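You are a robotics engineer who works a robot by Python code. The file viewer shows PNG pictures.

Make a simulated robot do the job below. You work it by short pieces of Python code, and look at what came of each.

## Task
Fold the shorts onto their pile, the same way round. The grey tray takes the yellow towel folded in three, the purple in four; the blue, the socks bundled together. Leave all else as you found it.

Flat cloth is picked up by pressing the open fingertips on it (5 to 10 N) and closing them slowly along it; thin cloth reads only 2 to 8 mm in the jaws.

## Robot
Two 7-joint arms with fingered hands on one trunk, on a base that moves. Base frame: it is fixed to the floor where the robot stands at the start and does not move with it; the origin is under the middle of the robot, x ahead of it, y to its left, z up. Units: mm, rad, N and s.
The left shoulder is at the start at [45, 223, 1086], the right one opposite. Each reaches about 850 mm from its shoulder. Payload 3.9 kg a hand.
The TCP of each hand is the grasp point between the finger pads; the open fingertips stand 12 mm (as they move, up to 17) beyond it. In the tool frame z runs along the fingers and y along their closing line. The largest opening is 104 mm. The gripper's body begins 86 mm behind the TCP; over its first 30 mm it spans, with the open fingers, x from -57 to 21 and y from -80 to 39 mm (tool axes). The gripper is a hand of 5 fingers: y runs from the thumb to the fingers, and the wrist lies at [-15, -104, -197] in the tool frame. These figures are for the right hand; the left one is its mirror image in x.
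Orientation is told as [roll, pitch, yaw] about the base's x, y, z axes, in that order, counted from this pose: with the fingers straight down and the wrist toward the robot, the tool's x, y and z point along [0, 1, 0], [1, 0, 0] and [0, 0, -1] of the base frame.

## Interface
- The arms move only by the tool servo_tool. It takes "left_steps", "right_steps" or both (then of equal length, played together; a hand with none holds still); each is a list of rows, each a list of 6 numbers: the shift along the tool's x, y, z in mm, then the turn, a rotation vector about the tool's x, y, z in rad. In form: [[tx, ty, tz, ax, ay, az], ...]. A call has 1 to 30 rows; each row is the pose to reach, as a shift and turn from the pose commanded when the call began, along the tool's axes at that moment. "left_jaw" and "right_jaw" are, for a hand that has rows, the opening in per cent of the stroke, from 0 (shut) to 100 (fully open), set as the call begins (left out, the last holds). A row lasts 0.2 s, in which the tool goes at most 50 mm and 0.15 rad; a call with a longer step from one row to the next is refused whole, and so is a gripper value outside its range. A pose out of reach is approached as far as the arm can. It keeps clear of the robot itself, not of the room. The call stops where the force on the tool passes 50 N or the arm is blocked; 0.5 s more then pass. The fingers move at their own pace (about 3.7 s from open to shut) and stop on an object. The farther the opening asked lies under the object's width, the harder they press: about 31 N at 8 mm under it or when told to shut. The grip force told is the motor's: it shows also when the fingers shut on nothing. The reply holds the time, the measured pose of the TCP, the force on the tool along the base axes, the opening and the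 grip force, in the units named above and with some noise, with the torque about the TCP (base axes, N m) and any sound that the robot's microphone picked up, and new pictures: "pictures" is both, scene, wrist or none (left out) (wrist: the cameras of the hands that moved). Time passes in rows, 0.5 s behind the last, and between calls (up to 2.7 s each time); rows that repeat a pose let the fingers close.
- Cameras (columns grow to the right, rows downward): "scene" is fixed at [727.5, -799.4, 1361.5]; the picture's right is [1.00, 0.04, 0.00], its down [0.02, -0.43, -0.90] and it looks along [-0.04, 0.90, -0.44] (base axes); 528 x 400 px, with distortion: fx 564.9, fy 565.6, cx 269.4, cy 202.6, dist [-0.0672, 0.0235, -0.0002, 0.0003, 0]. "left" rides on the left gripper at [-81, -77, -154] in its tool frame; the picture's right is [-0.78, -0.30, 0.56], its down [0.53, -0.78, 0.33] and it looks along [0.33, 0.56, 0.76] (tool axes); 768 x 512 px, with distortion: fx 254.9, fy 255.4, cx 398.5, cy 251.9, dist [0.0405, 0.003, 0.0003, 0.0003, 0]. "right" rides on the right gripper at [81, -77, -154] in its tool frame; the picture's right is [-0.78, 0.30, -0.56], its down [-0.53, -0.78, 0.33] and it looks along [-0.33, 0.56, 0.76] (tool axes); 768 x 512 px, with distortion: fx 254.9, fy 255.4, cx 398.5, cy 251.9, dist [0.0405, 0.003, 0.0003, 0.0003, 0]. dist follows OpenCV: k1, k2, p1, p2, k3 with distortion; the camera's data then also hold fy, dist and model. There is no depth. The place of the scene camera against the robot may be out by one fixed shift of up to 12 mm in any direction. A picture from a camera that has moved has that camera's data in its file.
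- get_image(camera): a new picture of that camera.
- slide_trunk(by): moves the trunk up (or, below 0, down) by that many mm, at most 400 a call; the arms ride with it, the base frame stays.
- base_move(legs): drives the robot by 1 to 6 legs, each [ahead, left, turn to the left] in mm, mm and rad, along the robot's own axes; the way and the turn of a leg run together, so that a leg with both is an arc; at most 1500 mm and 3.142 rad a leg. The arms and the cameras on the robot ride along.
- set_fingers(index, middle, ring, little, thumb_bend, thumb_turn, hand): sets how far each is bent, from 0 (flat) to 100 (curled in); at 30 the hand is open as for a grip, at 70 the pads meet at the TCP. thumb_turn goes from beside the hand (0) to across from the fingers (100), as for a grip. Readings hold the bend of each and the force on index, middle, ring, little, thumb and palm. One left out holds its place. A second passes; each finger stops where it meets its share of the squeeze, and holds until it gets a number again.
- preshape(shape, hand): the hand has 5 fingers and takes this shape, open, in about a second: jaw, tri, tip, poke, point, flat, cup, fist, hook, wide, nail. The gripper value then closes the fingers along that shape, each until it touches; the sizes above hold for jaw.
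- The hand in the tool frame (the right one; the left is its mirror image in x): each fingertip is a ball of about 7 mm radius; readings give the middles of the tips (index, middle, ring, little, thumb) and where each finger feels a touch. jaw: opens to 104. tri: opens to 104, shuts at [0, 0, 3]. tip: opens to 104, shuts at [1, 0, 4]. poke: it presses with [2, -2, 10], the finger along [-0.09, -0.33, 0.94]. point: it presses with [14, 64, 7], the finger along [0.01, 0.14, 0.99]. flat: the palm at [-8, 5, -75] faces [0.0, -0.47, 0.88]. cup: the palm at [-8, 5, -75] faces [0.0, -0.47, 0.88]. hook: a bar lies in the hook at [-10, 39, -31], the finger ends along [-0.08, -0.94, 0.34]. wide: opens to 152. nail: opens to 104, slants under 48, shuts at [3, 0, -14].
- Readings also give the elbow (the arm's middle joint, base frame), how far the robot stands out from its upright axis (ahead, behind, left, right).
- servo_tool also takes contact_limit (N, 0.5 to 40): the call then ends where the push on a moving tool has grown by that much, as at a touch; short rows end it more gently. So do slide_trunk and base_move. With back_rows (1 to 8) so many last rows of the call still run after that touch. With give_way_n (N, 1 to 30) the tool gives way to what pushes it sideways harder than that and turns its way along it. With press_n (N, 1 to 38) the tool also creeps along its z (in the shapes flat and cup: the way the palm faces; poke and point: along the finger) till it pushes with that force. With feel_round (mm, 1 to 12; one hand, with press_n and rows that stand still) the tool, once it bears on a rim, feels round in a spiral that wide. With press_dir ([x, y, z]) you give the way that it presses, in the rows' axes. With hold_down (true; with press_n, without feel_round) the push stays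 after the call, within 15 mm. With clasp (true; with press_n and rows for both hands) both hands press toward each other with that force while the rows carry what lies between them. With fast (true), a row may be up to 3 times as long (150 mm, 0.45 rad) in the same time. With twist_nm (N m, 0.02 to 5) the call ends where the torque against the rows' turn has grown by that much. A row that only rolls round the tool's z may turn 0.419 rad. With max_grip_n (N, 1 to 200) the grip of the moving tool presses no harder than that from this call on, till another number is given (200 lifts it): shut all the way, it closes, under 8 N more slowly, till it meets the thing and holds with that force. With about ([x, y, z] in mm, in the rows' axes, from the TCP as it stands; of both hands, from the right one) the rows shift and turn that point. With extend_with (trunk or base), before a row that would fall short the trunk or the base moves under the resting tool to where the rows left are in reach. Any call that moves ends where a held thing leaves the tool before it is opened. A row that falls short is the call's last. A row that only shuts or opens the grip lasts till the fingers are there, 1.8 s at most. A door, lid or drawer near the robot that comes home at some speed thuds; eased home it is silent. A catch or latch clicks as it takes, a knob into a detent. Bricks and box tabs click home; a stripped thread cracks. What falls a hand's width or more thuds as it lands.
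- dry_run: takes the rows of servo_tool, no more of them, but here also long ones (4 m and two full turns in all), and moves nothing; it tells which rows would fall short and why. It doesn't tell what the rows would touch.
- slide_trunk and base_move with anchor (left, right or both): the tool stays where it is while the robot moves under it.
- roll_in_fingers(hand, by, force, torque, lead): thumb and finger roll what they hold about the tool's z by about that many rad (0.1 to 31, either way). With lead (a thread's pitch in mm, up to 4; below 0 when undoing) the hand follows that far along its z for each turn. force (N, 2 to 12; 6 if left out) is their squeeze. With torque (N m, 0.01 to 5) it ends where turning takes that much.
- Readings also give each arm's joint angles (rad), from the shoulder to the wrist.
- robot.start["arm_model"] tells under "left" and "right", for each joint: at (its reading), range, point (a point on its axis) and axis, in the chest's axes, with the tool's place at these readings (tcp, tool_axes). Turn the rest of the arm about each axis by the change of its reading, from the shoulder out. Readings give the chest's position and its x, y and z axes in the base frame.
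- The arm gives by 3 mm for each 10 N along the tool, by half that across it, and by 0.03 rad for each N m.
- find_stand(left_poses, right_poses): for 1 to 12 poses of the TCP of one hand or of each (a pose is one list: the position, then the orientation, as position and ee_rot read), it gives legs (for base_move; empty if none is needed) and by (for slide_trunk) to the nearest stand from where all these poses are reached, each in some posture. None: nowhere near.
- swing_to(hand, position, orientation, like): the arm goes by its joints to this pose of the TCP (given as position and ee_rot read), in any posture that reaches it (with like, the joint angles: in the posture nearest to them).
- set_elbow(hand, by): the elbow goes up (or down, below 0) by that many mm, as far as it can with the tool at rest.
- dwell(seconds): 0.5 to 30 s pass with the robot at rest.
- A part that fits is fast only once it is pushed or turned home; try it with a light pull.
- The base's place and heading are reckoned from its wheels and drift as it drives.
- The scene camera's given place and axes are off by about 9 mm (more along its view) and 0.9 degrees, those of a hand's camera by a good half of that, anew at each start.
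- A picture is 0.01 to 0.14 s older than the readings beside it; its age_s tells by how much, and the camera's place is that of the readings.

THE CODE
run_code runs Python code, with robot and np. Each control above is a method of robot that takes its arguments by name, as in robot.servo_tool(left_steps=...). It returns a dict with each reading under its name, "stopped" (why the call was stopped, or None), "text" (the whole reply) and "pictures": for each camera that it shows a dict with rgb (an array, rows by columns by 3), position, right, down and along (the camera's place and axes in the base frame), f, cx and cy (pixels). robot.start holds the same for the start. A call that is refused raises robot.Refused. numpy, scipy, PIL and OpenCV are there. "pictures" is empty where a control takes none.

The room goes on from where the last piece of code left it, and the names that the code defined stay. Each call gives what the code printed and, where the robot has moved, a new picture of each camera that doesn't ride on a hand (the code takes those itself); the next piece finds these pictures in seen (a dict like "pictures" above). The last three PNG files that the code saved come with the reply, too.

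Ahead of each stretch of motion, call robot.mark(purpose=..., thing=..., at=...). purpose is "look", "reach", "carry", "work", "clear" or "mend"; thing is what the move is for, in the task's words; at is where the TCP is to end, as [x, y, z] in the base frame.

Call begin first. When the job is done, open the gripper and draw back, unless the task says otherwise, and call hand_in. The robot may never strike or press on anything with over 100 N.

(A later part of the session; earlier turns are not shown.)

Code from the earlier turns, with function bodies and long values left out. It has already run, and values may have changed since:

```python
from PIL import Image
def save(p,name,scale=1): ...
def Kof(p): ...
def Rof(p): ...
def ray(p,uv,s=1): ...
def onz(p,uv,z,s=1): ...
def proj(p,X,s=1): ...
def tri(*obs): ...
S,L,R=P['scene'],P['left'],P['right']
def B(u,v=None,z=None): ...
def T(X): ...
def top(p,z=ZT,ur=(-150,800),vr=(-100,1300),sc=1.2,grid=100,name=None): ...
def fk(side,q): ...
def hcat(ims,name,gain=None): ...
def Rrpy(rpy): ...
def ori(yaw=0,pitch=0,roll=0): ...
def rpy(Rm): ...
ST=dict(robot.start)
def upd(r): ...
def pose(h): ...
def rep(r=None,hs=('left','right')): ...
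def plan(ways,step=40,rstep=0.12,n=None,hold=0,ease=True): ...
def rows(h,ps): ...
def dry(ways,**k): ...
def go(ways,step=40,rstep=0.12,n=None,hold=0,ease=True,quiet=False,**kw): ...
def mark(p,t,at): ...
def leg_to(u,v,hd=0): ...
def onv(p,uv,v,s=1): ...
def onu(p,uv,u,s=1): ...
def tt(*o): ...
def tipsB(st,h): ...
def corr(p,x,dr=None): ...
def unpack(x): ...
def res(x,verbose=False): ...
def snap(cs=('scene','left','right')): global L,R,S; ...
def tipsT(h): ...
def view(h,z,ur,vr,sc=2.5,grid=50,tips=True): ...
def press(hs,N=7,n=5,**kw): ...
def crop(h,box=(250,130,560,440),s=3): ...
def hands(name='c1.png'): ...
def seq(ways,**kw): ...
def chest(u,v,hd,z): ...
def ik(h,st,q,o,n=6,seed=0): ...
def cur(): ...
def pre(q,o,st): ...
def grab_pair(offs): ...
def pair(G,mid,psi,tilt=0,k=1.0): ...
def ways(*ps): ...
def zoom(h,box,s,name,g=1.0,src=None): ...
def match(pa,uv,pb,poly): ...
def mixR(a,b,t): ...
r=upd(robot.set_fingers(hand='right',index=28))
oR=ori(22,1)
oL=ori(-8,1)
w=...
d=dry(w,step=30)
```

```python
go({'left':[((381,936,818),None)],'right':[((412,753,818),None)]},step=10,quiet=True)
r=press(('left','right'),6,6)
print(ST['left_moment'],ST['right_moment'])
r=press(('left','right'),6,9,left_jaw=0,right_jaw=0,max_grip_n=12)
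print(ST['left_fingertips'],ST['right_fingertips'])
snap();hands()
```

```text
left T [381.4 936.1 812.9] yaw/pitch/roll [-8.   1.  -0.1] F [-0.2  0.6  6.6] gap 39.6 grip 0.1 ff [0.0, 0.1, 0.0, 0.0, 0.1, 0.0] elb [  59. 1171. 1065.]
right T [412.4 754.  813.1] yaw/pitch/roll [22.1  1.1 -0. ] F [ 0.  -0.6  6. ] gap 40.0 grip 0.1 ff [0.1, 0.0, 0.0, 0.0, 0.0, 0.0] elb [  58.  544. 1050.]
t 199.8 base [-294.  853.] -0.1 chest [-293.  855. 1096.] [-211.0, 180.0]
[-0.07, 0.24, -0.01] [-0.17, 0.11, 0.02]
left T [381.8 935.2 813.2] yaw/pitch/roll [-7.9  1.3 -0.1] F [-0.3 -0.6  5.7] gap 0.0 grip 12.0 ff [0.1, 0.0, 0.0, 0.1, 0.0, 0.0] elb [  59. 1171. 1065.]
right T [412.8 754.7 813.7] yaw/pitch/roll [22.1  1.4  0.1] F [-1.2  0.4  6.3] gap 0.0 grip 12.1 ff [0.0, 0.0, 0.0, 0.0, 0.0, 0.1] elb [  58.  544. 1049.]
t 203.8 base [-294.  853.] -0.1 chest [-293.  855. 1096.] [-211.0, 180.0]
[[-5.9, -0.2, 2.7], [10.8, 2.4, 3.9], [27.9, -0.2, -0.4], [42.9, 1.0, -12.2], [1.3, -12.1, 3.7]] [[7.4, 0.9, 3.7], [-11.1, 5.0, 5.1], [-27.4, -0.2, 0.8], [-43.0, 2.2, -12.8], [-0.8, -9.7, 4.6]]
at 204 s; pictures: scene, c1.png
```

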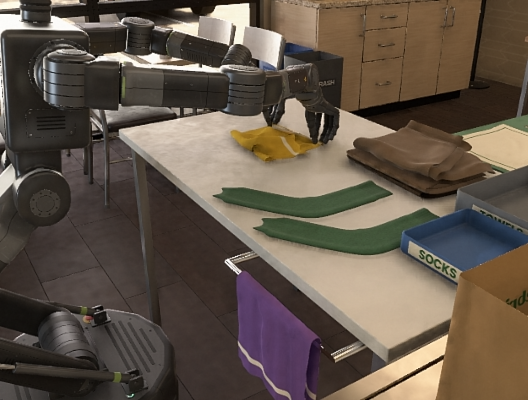

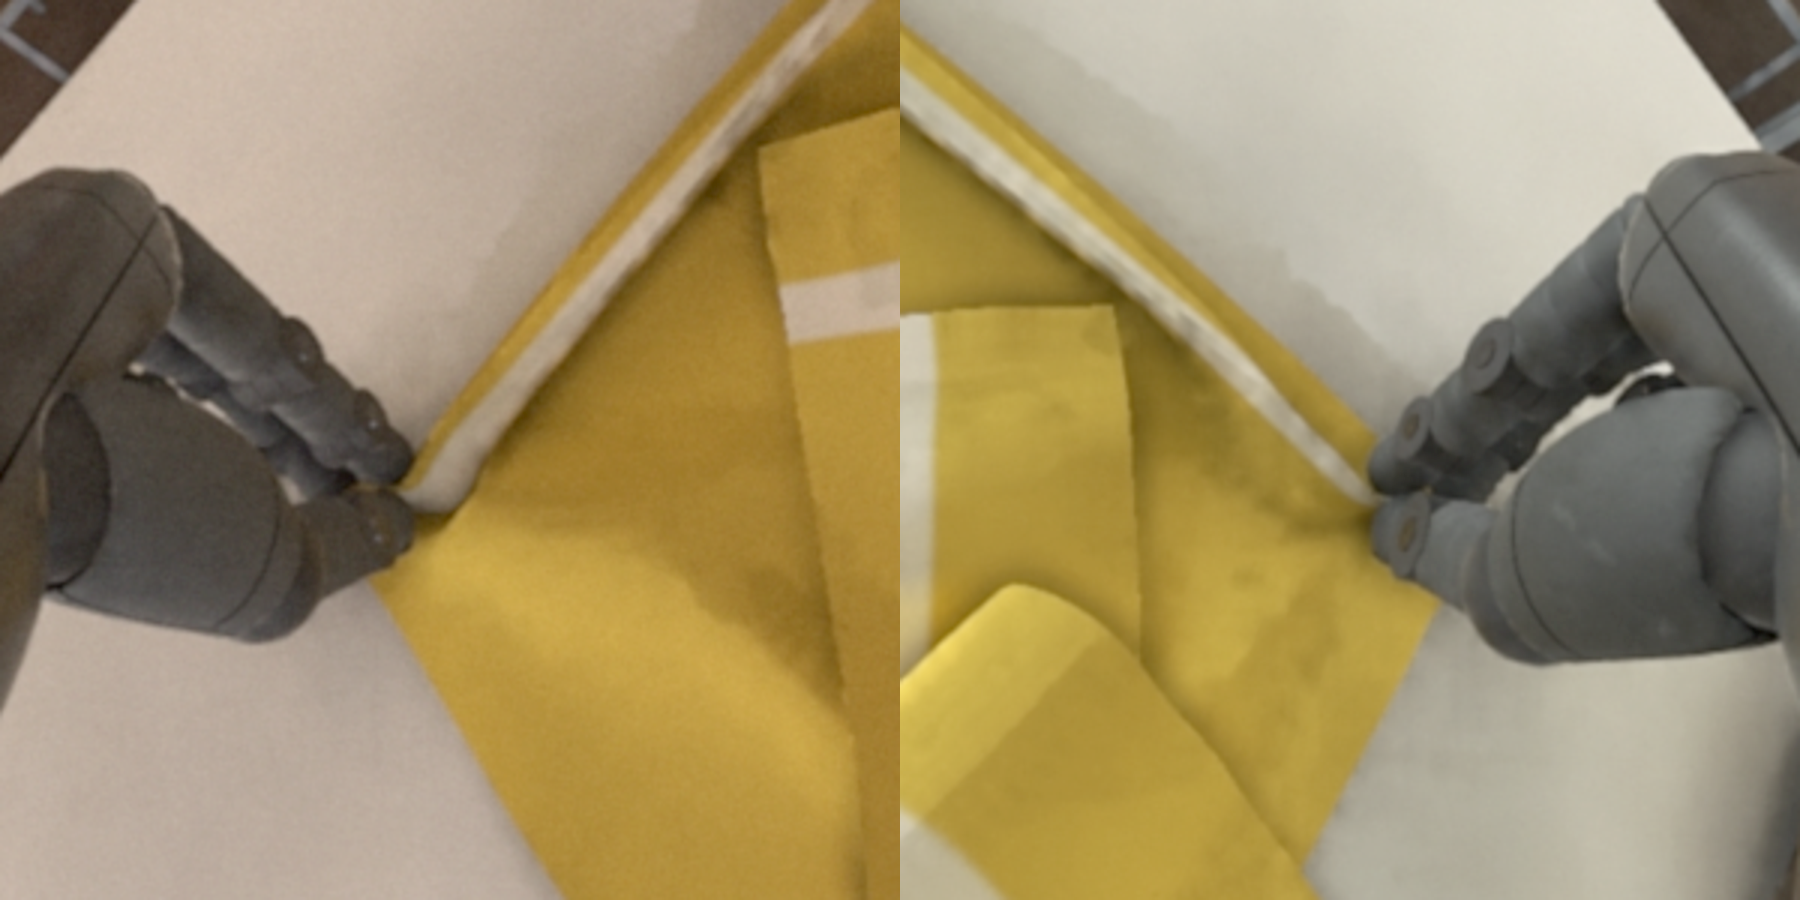

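```python
oL=ori(-14,18,-4);oR=ori(14,18,4)
w={'left':[((378,936,870),None),((355,940,1020),ori(-12,10,-2)),((385,944,1185),oL)],
   'right':[((405,753,870),None),((360,754,1020),ori(17,10,2)),((385,756,1185),oR)]}
d=dry(w,step=30)
if 'every row' in d['text']:
    mark('mend','yellow towel',(385,756,1185))
    go(w,step=30)
    snap();hcat([Image.fromarray(L['rgb']),Image.fromarray(R['rgb'])],'c1.png',0.8)
```

```text
15 rows: every row is in reach
left T [ 385.9  943.5 1181.7] yaw/pitch/roll [-14.3  17.7  -3.7] F [ 0.8 -1.2  0. ] gap 0.0 grip 12.0 ff [0.0, 0.0, 0.1, 0.0, 0.0, 0.1] elb [  28. 1192. 1213.]
right T [ 385.6  756.5 1181.1] yaw/pitch/roll [13.9 17.7  3.9] F [ 0.   1.1 -0.4] gap 0.0 grip 12.2 ff [0.0, 0.1, 0.0, 0.0, 0.0, 0.1] elb [  28.  512. 1206.]
t 207.3 base [-294.  853.] -0.1 chest [-291.  855. 1095.] [-211.0, 180.0]
at 208 s; pictures: scene, c1.png
```

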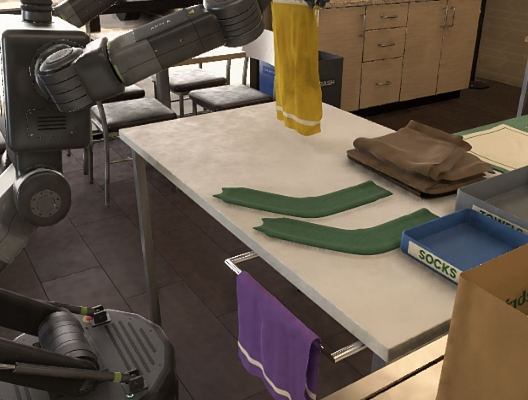

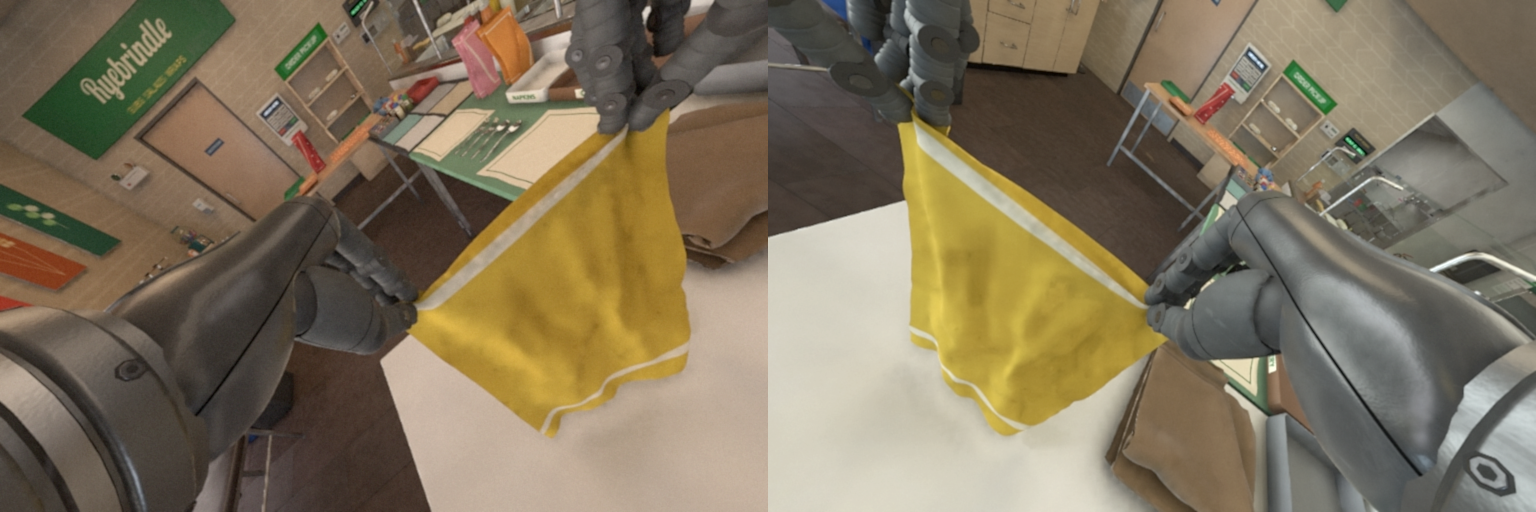

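```python
vL,vR=943.5,756.5
path=[(418,1165),(402,1138),(325,1082),(215,985),(145,925)]
w={'left':[((x,vL,z),None) for x,z in path],'right':[((x,vR,z),None) for x,z in path]}
d=dry(w,step=22)
if 'every row' in d['text']:
    mark('work','yellow towel',(145,756,925))
    go(w,step=22)
    snap();hcat([Image.fromarray(L['rgb']),Image.fromarray(R['rgb'])],'c1.png',0.8)
    hcat([view('scene',802,(60,520),(660,1040),1.7),view('left',802,(60,520),(660,1040),1.7),view('right',802,(60,520),(660,1040),1.7)],'t1.png',0.8)
```

```text
21 rows: every row is in reach
left T [145.4 943.1 923.8] yaw/pitch/roll [-14.2  17.8  -3.6] F [ 0.8 -1.5  0.3] gap 0.0 grip 11.8 ff [0.0, 0.1, 0.0, 0.0, 0.0, 0.0] elb [ -24. 1310. 1097.]
right T [144.8 755.6 924.6] yaw/pitch/roll [13.9 17.8  3.9] F [ 0.1  1.2 -0.1] gap 0.0 grip 12.2 ff [0.0, 0.1, 0.1, 0.0, 0.0, 0.0] elb [ -34.  389. 1091.]
t 215.9 base [-294.  853.] -0.1 chest [-293.  855. 1094.] [-211.0, 180.0]
at 217 s; pictures: scene, c1.png, t1.png
```

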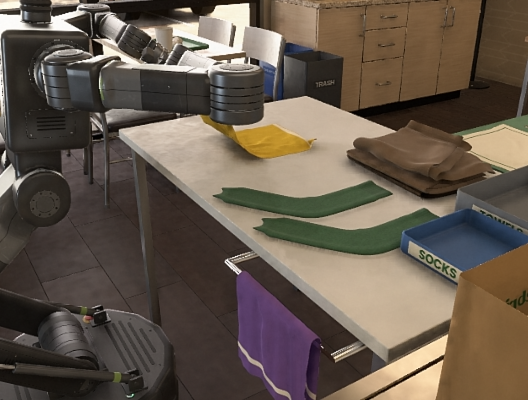

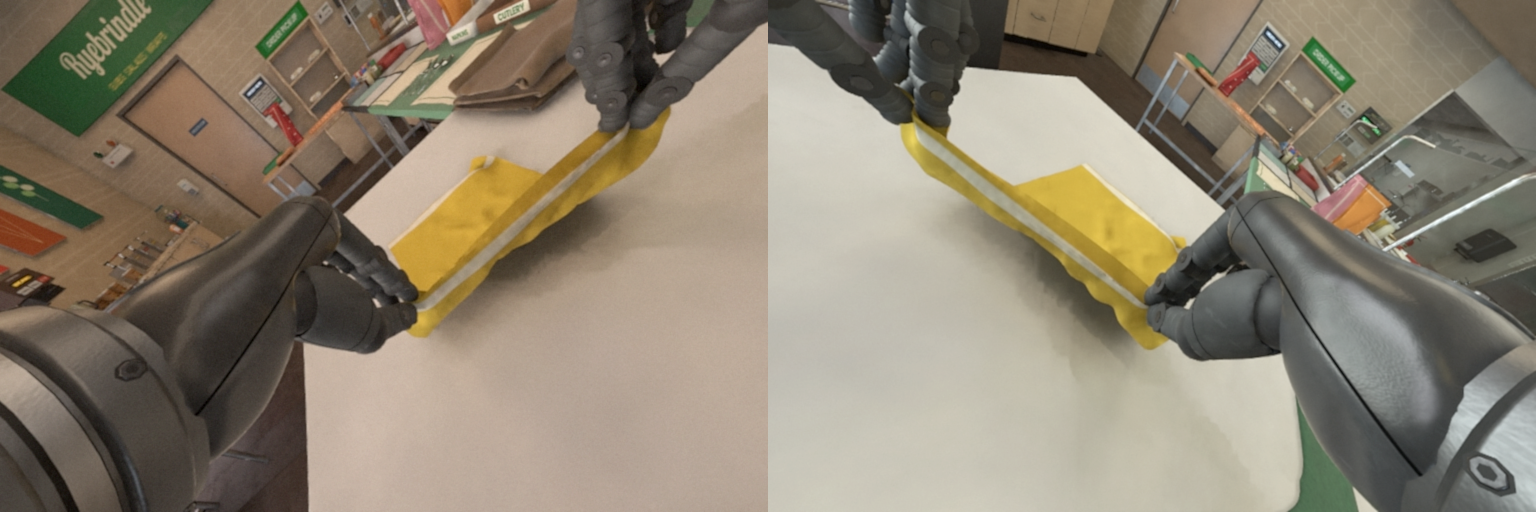

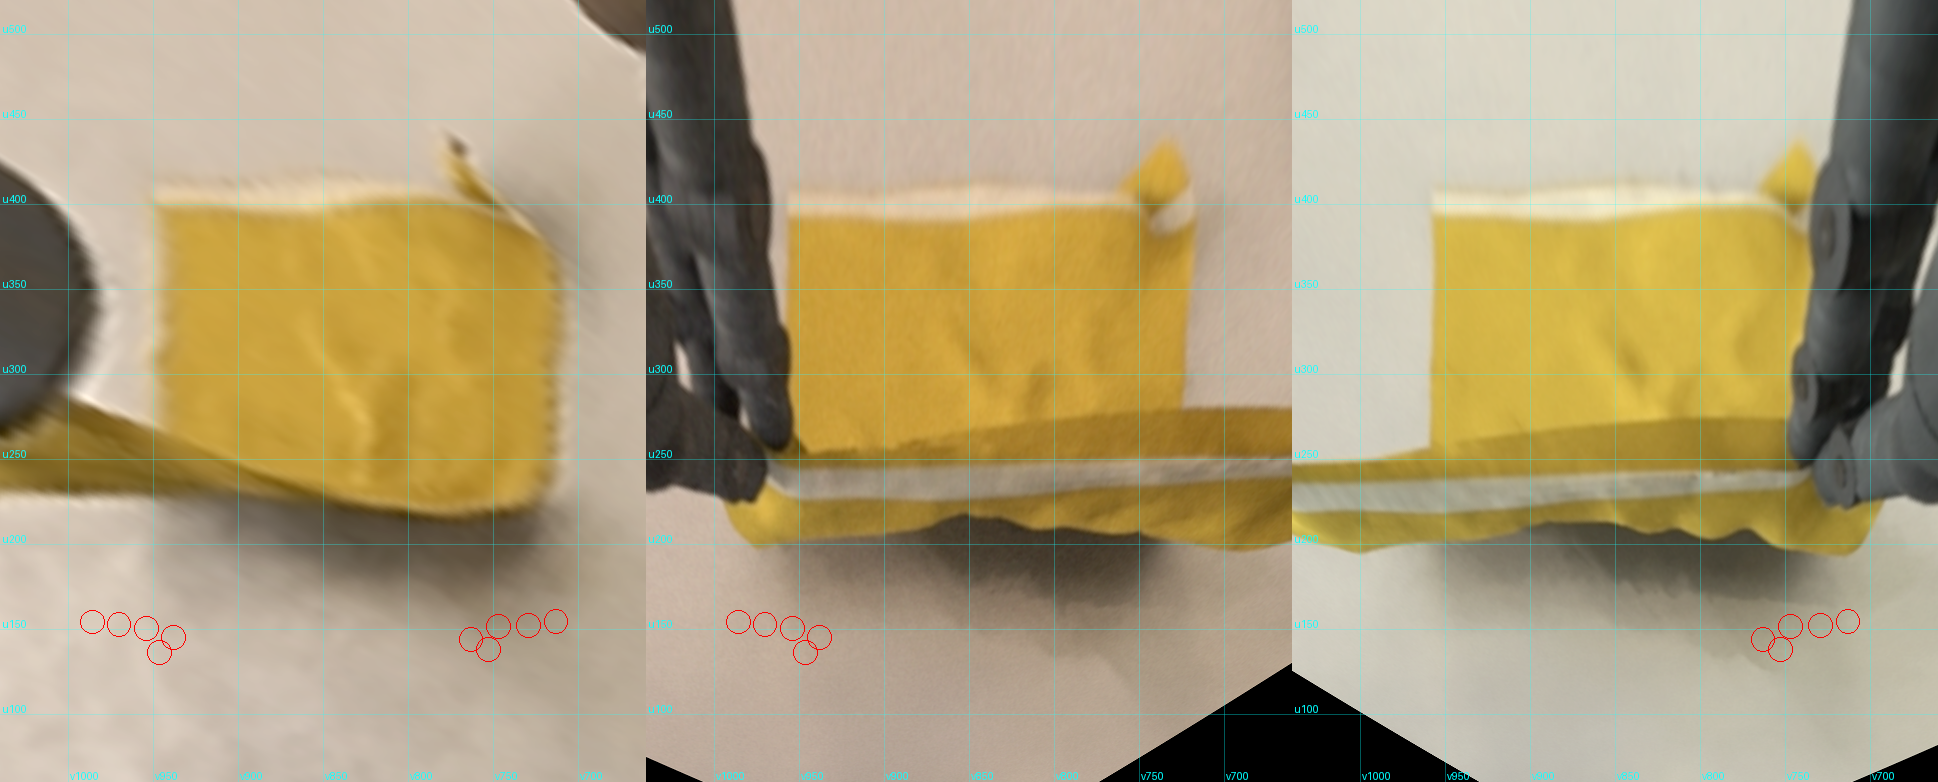

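```python
oL=ori(-14,5,-2);oR=ori(14,5,2)
w={'left':[((78,vL,950),oL)],'right':[((78,vR,950),oR)]}
d=dry(w,step=14)
if 'every row' in d['text']:
    mark('mend','yellow towel',(78,756,950))
    go(w,step=14)
    snap();hcat([Image.fromarray(L['rgb']),Image.fromarray(R['rgb'])],'c1.png',0.8)
    hcat([view('scene',802,(60,520),(660,1040),1.7),view('left',802,(60,520),(660,1040),1.7),view('right',802,(60,520),(660,1040),1.7)],'t1.png',0.8)
```

```text
8 rows: every row is in reach
left T [ 77.9 943.6 949.9] yaw/pitch/roll [-14.3   5.2  -2.2] F [ 0.3 -1.8  0.1] gap 0.0 grip 11.8 ff [0.1, 0.0, 0.0, 0.0, 0.0, 0.0] elb [ -16. 1298. 1137.]
right T [ 78.8 756.2 950. ] yaw/pitch/roll [14.1  5.1  2.2] F [-0.1  2.  -0.1] gap 0.0 grip 11.8 ff [0.1, 0.0, 0.0, 0.0, 0.0, 0.0] elb [ -24.  402. 1131.]
t 222.1 base [-294.  853.] -0.1 chest [-293.  855. 1096.] [-211.0, 180.0]
at 223 s; pictures: scene, c1.png, t1.png
```

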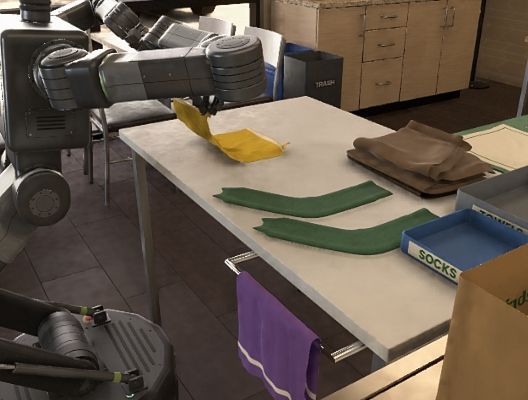

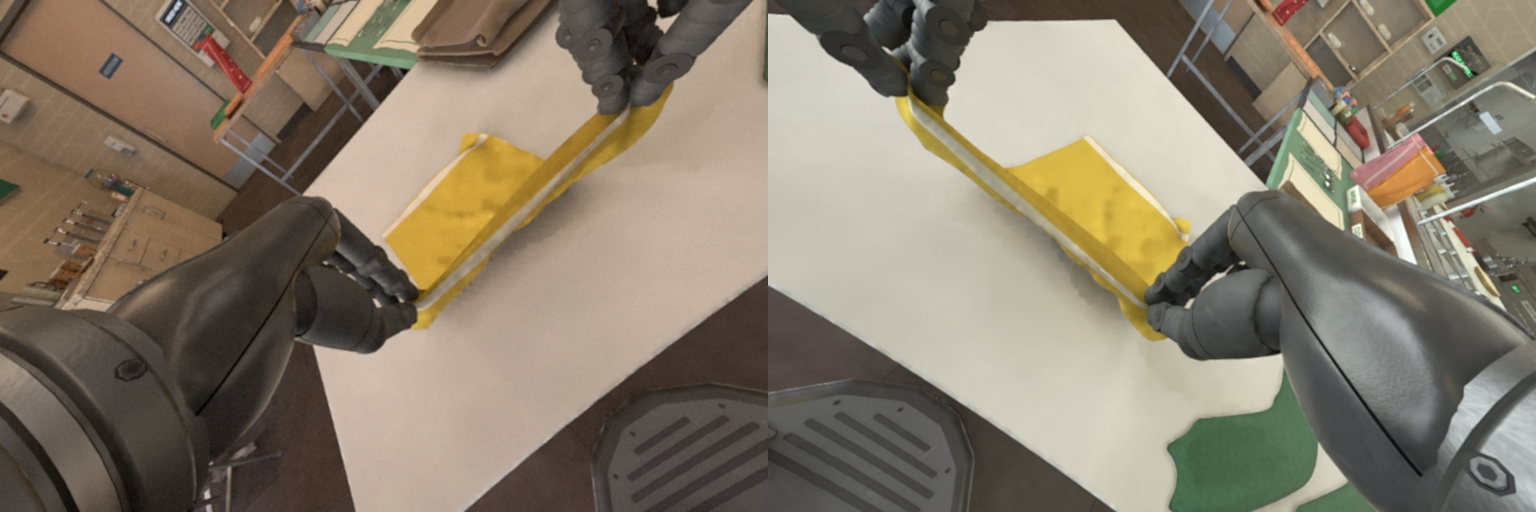

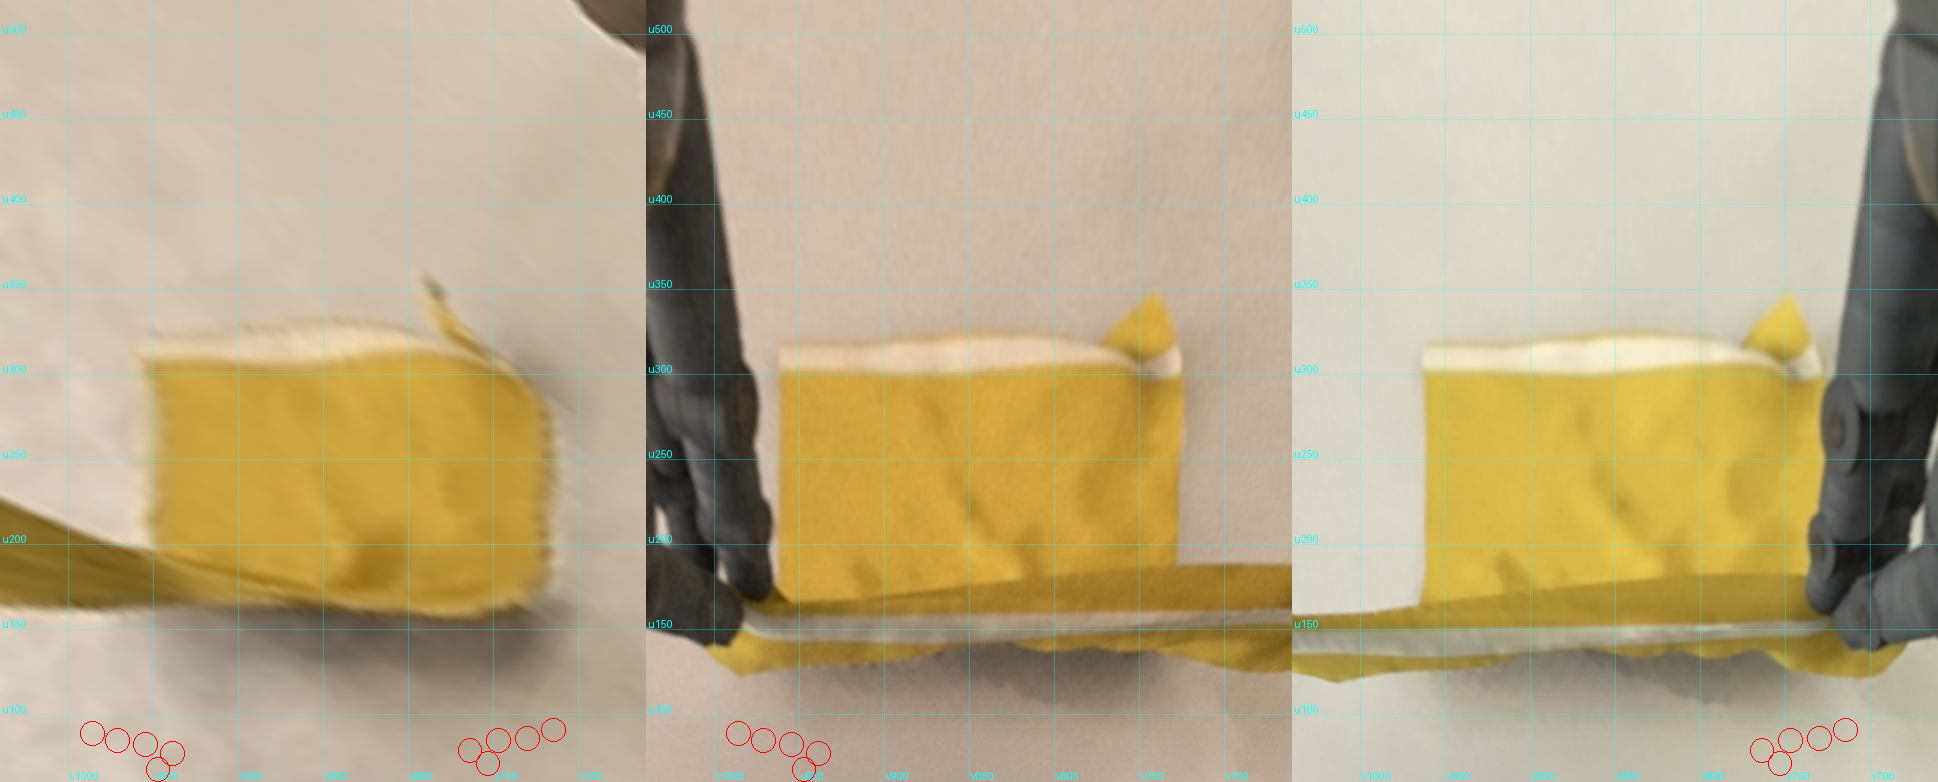

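```python
oL=ori(-14,26,-4);oR=ori(14,26,4)
path=[(200,1040),(330,1150),(440,1175)]
w={'left':[((x,vL,z),oL) for x,z in path],'right':[((x,vR,z),oR) for x,z in path]}
d=dry(w,step=25)
if 'every row' in d['text']:
    mark('mend','yellow towel',(440,756,1175))
    go(w,step=25)
    upd(robot.dwell(seconds=5))
    snap();a=zoom('left',(500,260,740,480),4,None,1.0);b=zoom('right',(90,270,330,490),4,None,1.0);hcat([a,b],'c0.png');zoom('scene',(260,60,380,160),8,'c2.png')
```

```text
20 rows: every row is in reach
left T [ 439.7  944.7 1174.8] yaw/pitch/roll [-13.9  25.7  -3.9] F [ 0.6 -0.8  0.3] gap 0.0 grip 12.2 ff [0.0, 0.1, 0.0, 0.1, 0.1, 0.0] elb [  39. 1179. 1195.]
right T [ 439.2  757.5 1175.1] yaw/pitch/roll [14.2 25.8  3.6] F [-0.2  1.  -0.3] gap 0.0 grip 11.8 ff [0.1, 0.0, 0.0, 0.0, 0.2, 0.1] elb [  40.  527. 1190.]
t 230.6 base [-294.  853.] -0.1 chest [-291.  855. 1096.] [-211.0, 180.0]
at 236 s; pictures: scene, c0.png, c2.png
```

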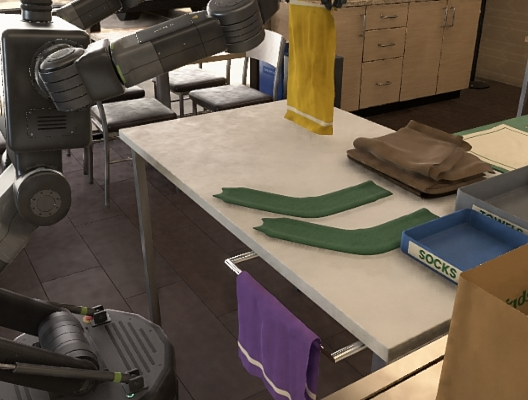

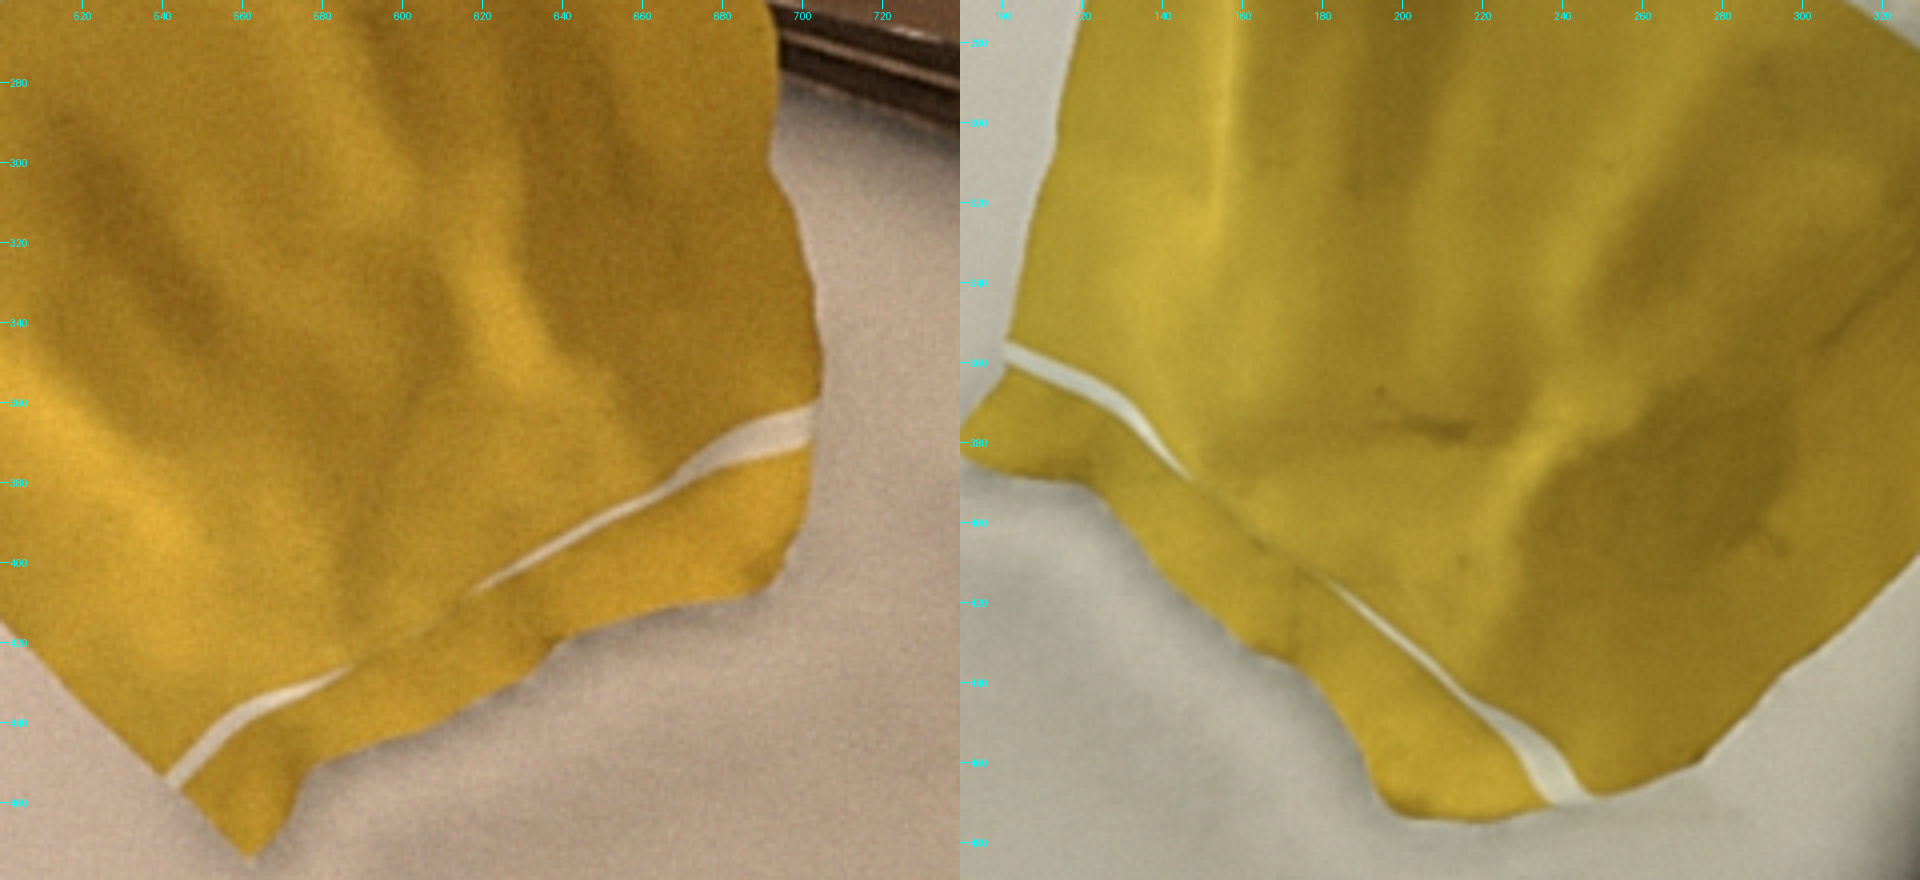

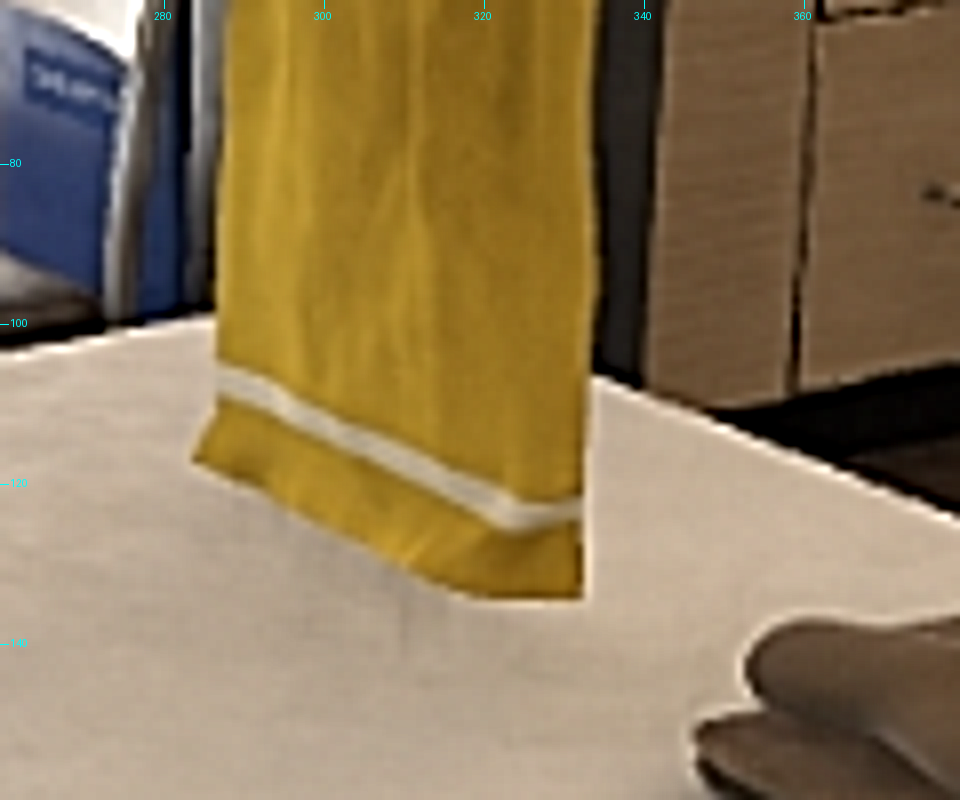

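```python
print('B',tt((L,(562,474),1),(R,(85,384),1)),'stripe',tt((L,(543,454),1),(R,(101,358),1)))
edgeR=[(85,384),(105,389),(121,391),(140,412),(162,431),(174,436),(188,455),(198,472),(220,475),(238,471)]
for q in [(577,450),(605,441),(637,420),(665,412),(690,407)]: print(q,match(L,q,R,edgeR))
stR=[(101,358),(130,370),(148,388),(182,415),(215,443),(232,457),(241,469)]
for q in [(560,437),(587,427),(620,406),(660,384),(690,368)]: print('s',q,match(L,q,R,stR))
```

```text
B (array([432. , 955.4, 806.4]), [0.9, 0.9]) stripe (array([443.3, 957.2, 847.1]), [0.5, 0.5])
(577, 450) (array([438.8, 920.7, 817.2]), [0.5, 0.5])
(605, 441) (array([383.9, 895.6, 974.4]), [0.0, 0.0])
(637, 420) (array([410. , 851.1, 889.1]), [0.0, 0.0])
(665, 412) (array([427.2, 808.6, 810.9]), [0.0, 0.0])
(690, 407) (array([419.8, 786. , 813.3]), [0.3, 0.3])
s (560, 437) (array([447.1, 926.8, 848.2]), [0.1, 0.1])
s (587, 427) (array([461.2, 889.9, 789.8]), [0.0, 0.0])
s (620, 406) (array([441.8, 844.9, 842.4]), [0.0, 0.0])
s (660, 384) (array([433.1, 797.5, 859.4]), [0.0, 0.0])
s (690, 368) (array([428.9, 764.6, 865.8]), [0.0, 0.0])
at 236 s; pictures: none, as the robot has not moved
```

```python
oL=ori(-14,8,-3);oR=ori(14,8,3)
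oL3=ori(-14,0,-3);oR3=ori(14,0,3)
w={'left':[((300,vL,1192),None),((105,vL,1185),oL)],'right':[((300,vR,1192),None),((105,vR,1185),oR)]}
path=[(165,1150),(250,1070),(330,990),(378,935)]
w2={'left':[((x,vL,z),oL3) for x,z in path],'right':[((x,vR,z),oR3) for x,z in path]}
d=dry({h:w[h]+w2[h] for h in w},step=22)
if 'every row' in d['text']:
    mark('mend','yellow towel',(105,756,1185))
    go(w,step=22)
    upd(robot.dwell(seconds=3))
    mark('work','yellow towel',(378,756,935))
    go(w2,step=22)
    snap();hcat([Image.fromarray(L['rgb']),Image.fromarray(R['rgb'])],'c1.png',0.8)
    hcat([view('scene',802,(40,500),(660,1040),1.7),view('left',802,(40,500),(660,1040),1.7),view('right',802,(40,500),(660,1040),1.7)],'t1.png',0.8)
```

```text
35 rows: every row is in reach
left T [ 105.1  943.8 1184.5] yaw/pitch/roll [-13.8   8.2  -3.1] F [ 0.6 -1.6  0. ] gap 0.0 grip 12.1 ff [0.0, 0.0, 0.0, 0.1, 0.0, 0.1] elb [ -50. 1279. 1250.]
right T [ 105.6  756.4 1184.3] yaw/pitch/roll [13.9  8.4  3.1] F [0.1 1.7 0.1] gap 0.0 grip 12.3 ff [0.0, 0.0, 0.0, 0.1, 0.0, 0.0] elb [ -51.  424. 1243.]
t 239.8 base [-294.  853.] -0.1 chest [-293.  855. 1095.] [-211.0, 180.0]
left T [377.3 942.5 935.1] yaw/pitch/roll [-14.2  -0.1  -2.9] F [ 0.3 -0.8  0.2] gap 0.0 grip 12.6 ff [0.1, 0.0, 0.0, 0.0, 0.0, 0.0] elb [  52. 1192. 1115.]
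right T [376.1 756.9 934.2] yaw/pitch/roll [14.3 -0.3  3. ] F [-0.3  0.8  0.1] gap 0.0 grip 12.2 ff [0.0, 0.0, 0.1, 0.1, 0.0, 0.1] elb [  49.  510. 1111.]
t 247.3 base [-294.  853.] -0.1 chest [-291.  855. 1095.] [-211.0, 180.0]
at 248 s; pictures: scene, c1.png, t1.png
```

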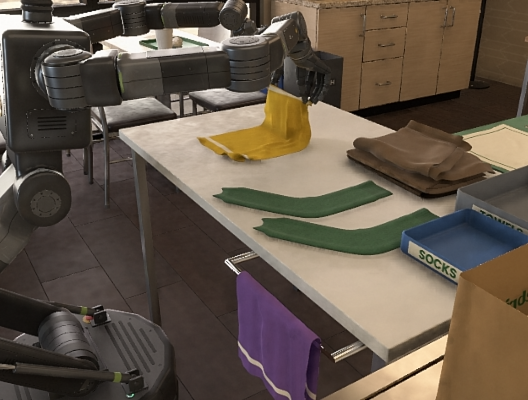

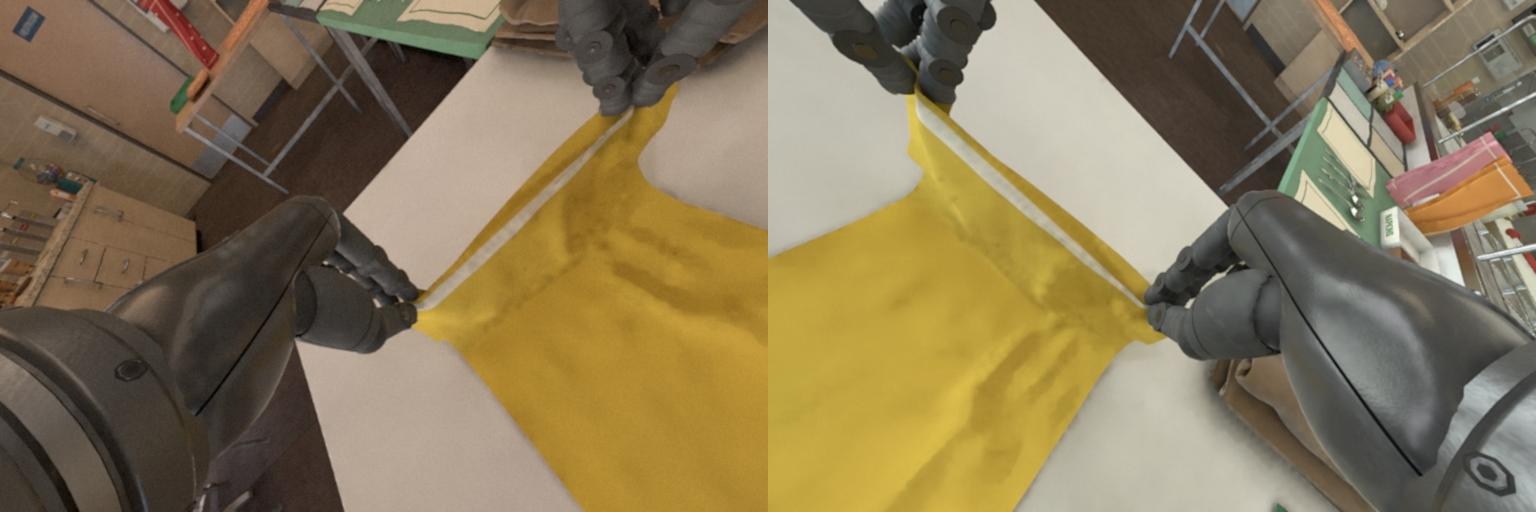

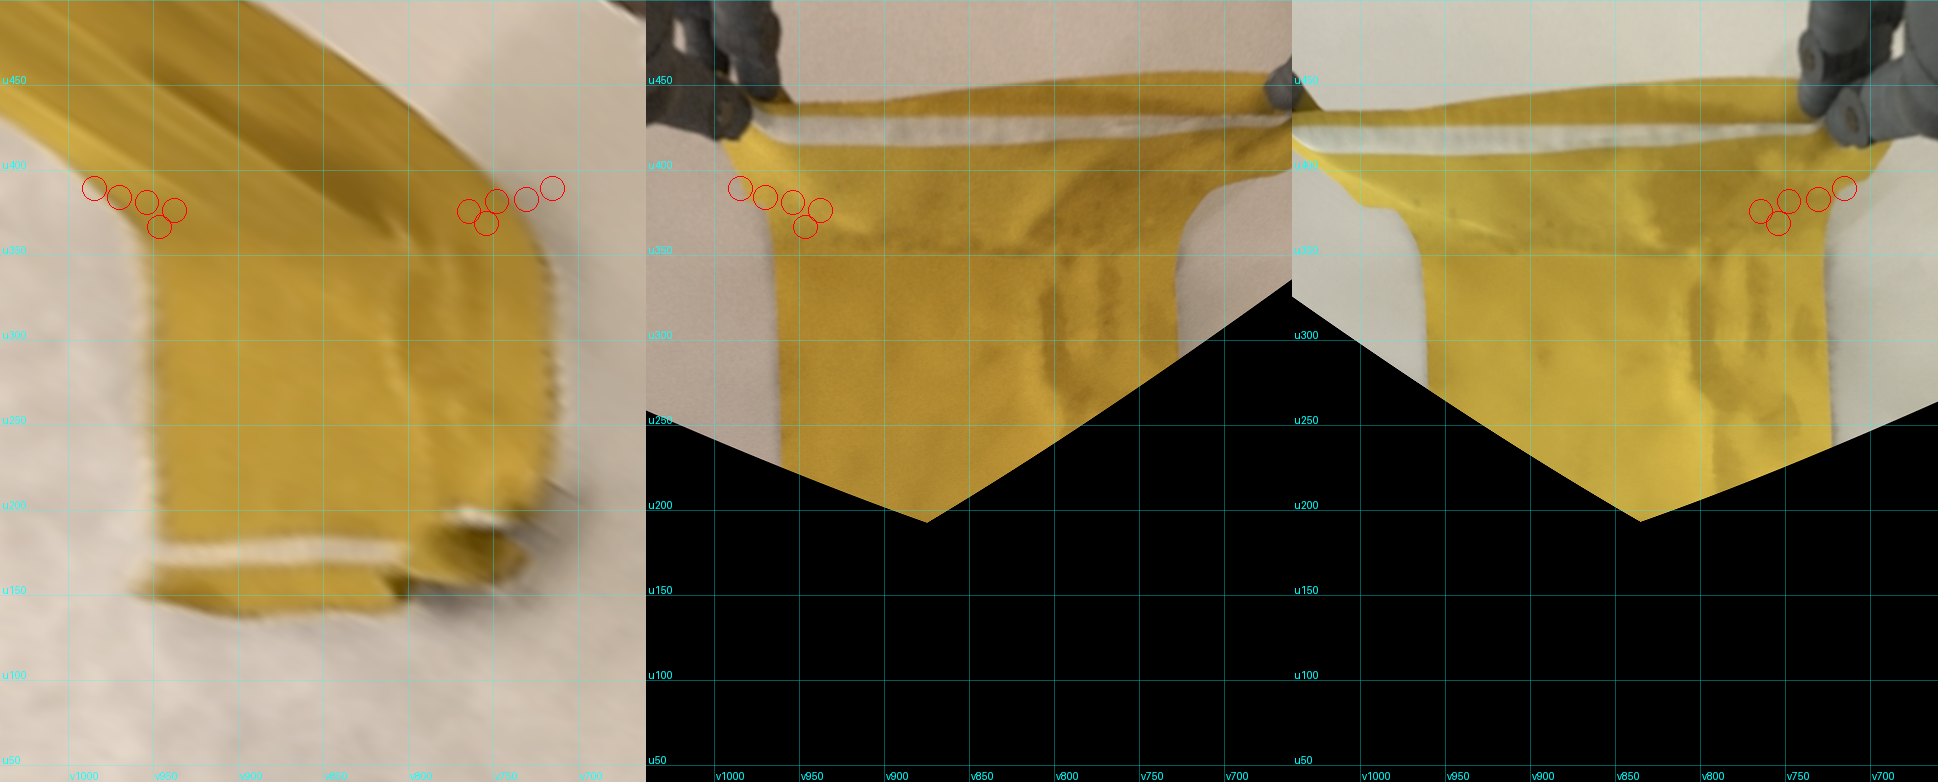

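```python
path=[(392,908,2),(362,868,12),(325,836,20),(306,824,22)]
w={'left':[((x,vL-1,z),ori(-14,p,-3)) for x,z,p in path],'right':[((x,vR,z),ori(14,p,3)) for x,z,p in path]}
d=dry(w,step=16,rstep=.08)
if 'every row' in d['text']:
    mark('work','yellow towel',(306,756,824))
    go(w,step=16,rstep=.08)
    snap()
    hcat([view('scene',804,(60,480),(660,1040),1.7),view('left',804,(60,480),(660,1040),1.7),view('right',804,(60,480),(660,1040),1.7)],'t1.png',0.8);hands()
```

```text
12 rows: every row is in reach
left T [306.6 942.7 823.4] yaw/pitch/roll [-13.9  22.1  -3. ] F [ 0.6 -0.8  0.3] gap 0.0 grip 11.8 ff [0.1, 0.1, 0.1, 0.0, 0.0, 0.1] elb [   2. 1270. 1020.]
right T [306.5 757.1 823.8] yaw/pitch/roll [13.8 21.9  2.9] F [0.1 0.5 0.1] gap 0.0 grip 11.5 ff [0.0, 0.0, 0.0, 0.0, 0.0, 0.0] elb [  -4.  433. 1018.]
t 250.4 base [-294.  853.] -0.1 chest [-292.  855. 1095.] [-211.0, 180.0]
at 250 s; pictures: scene, t1.png, c1.png
```

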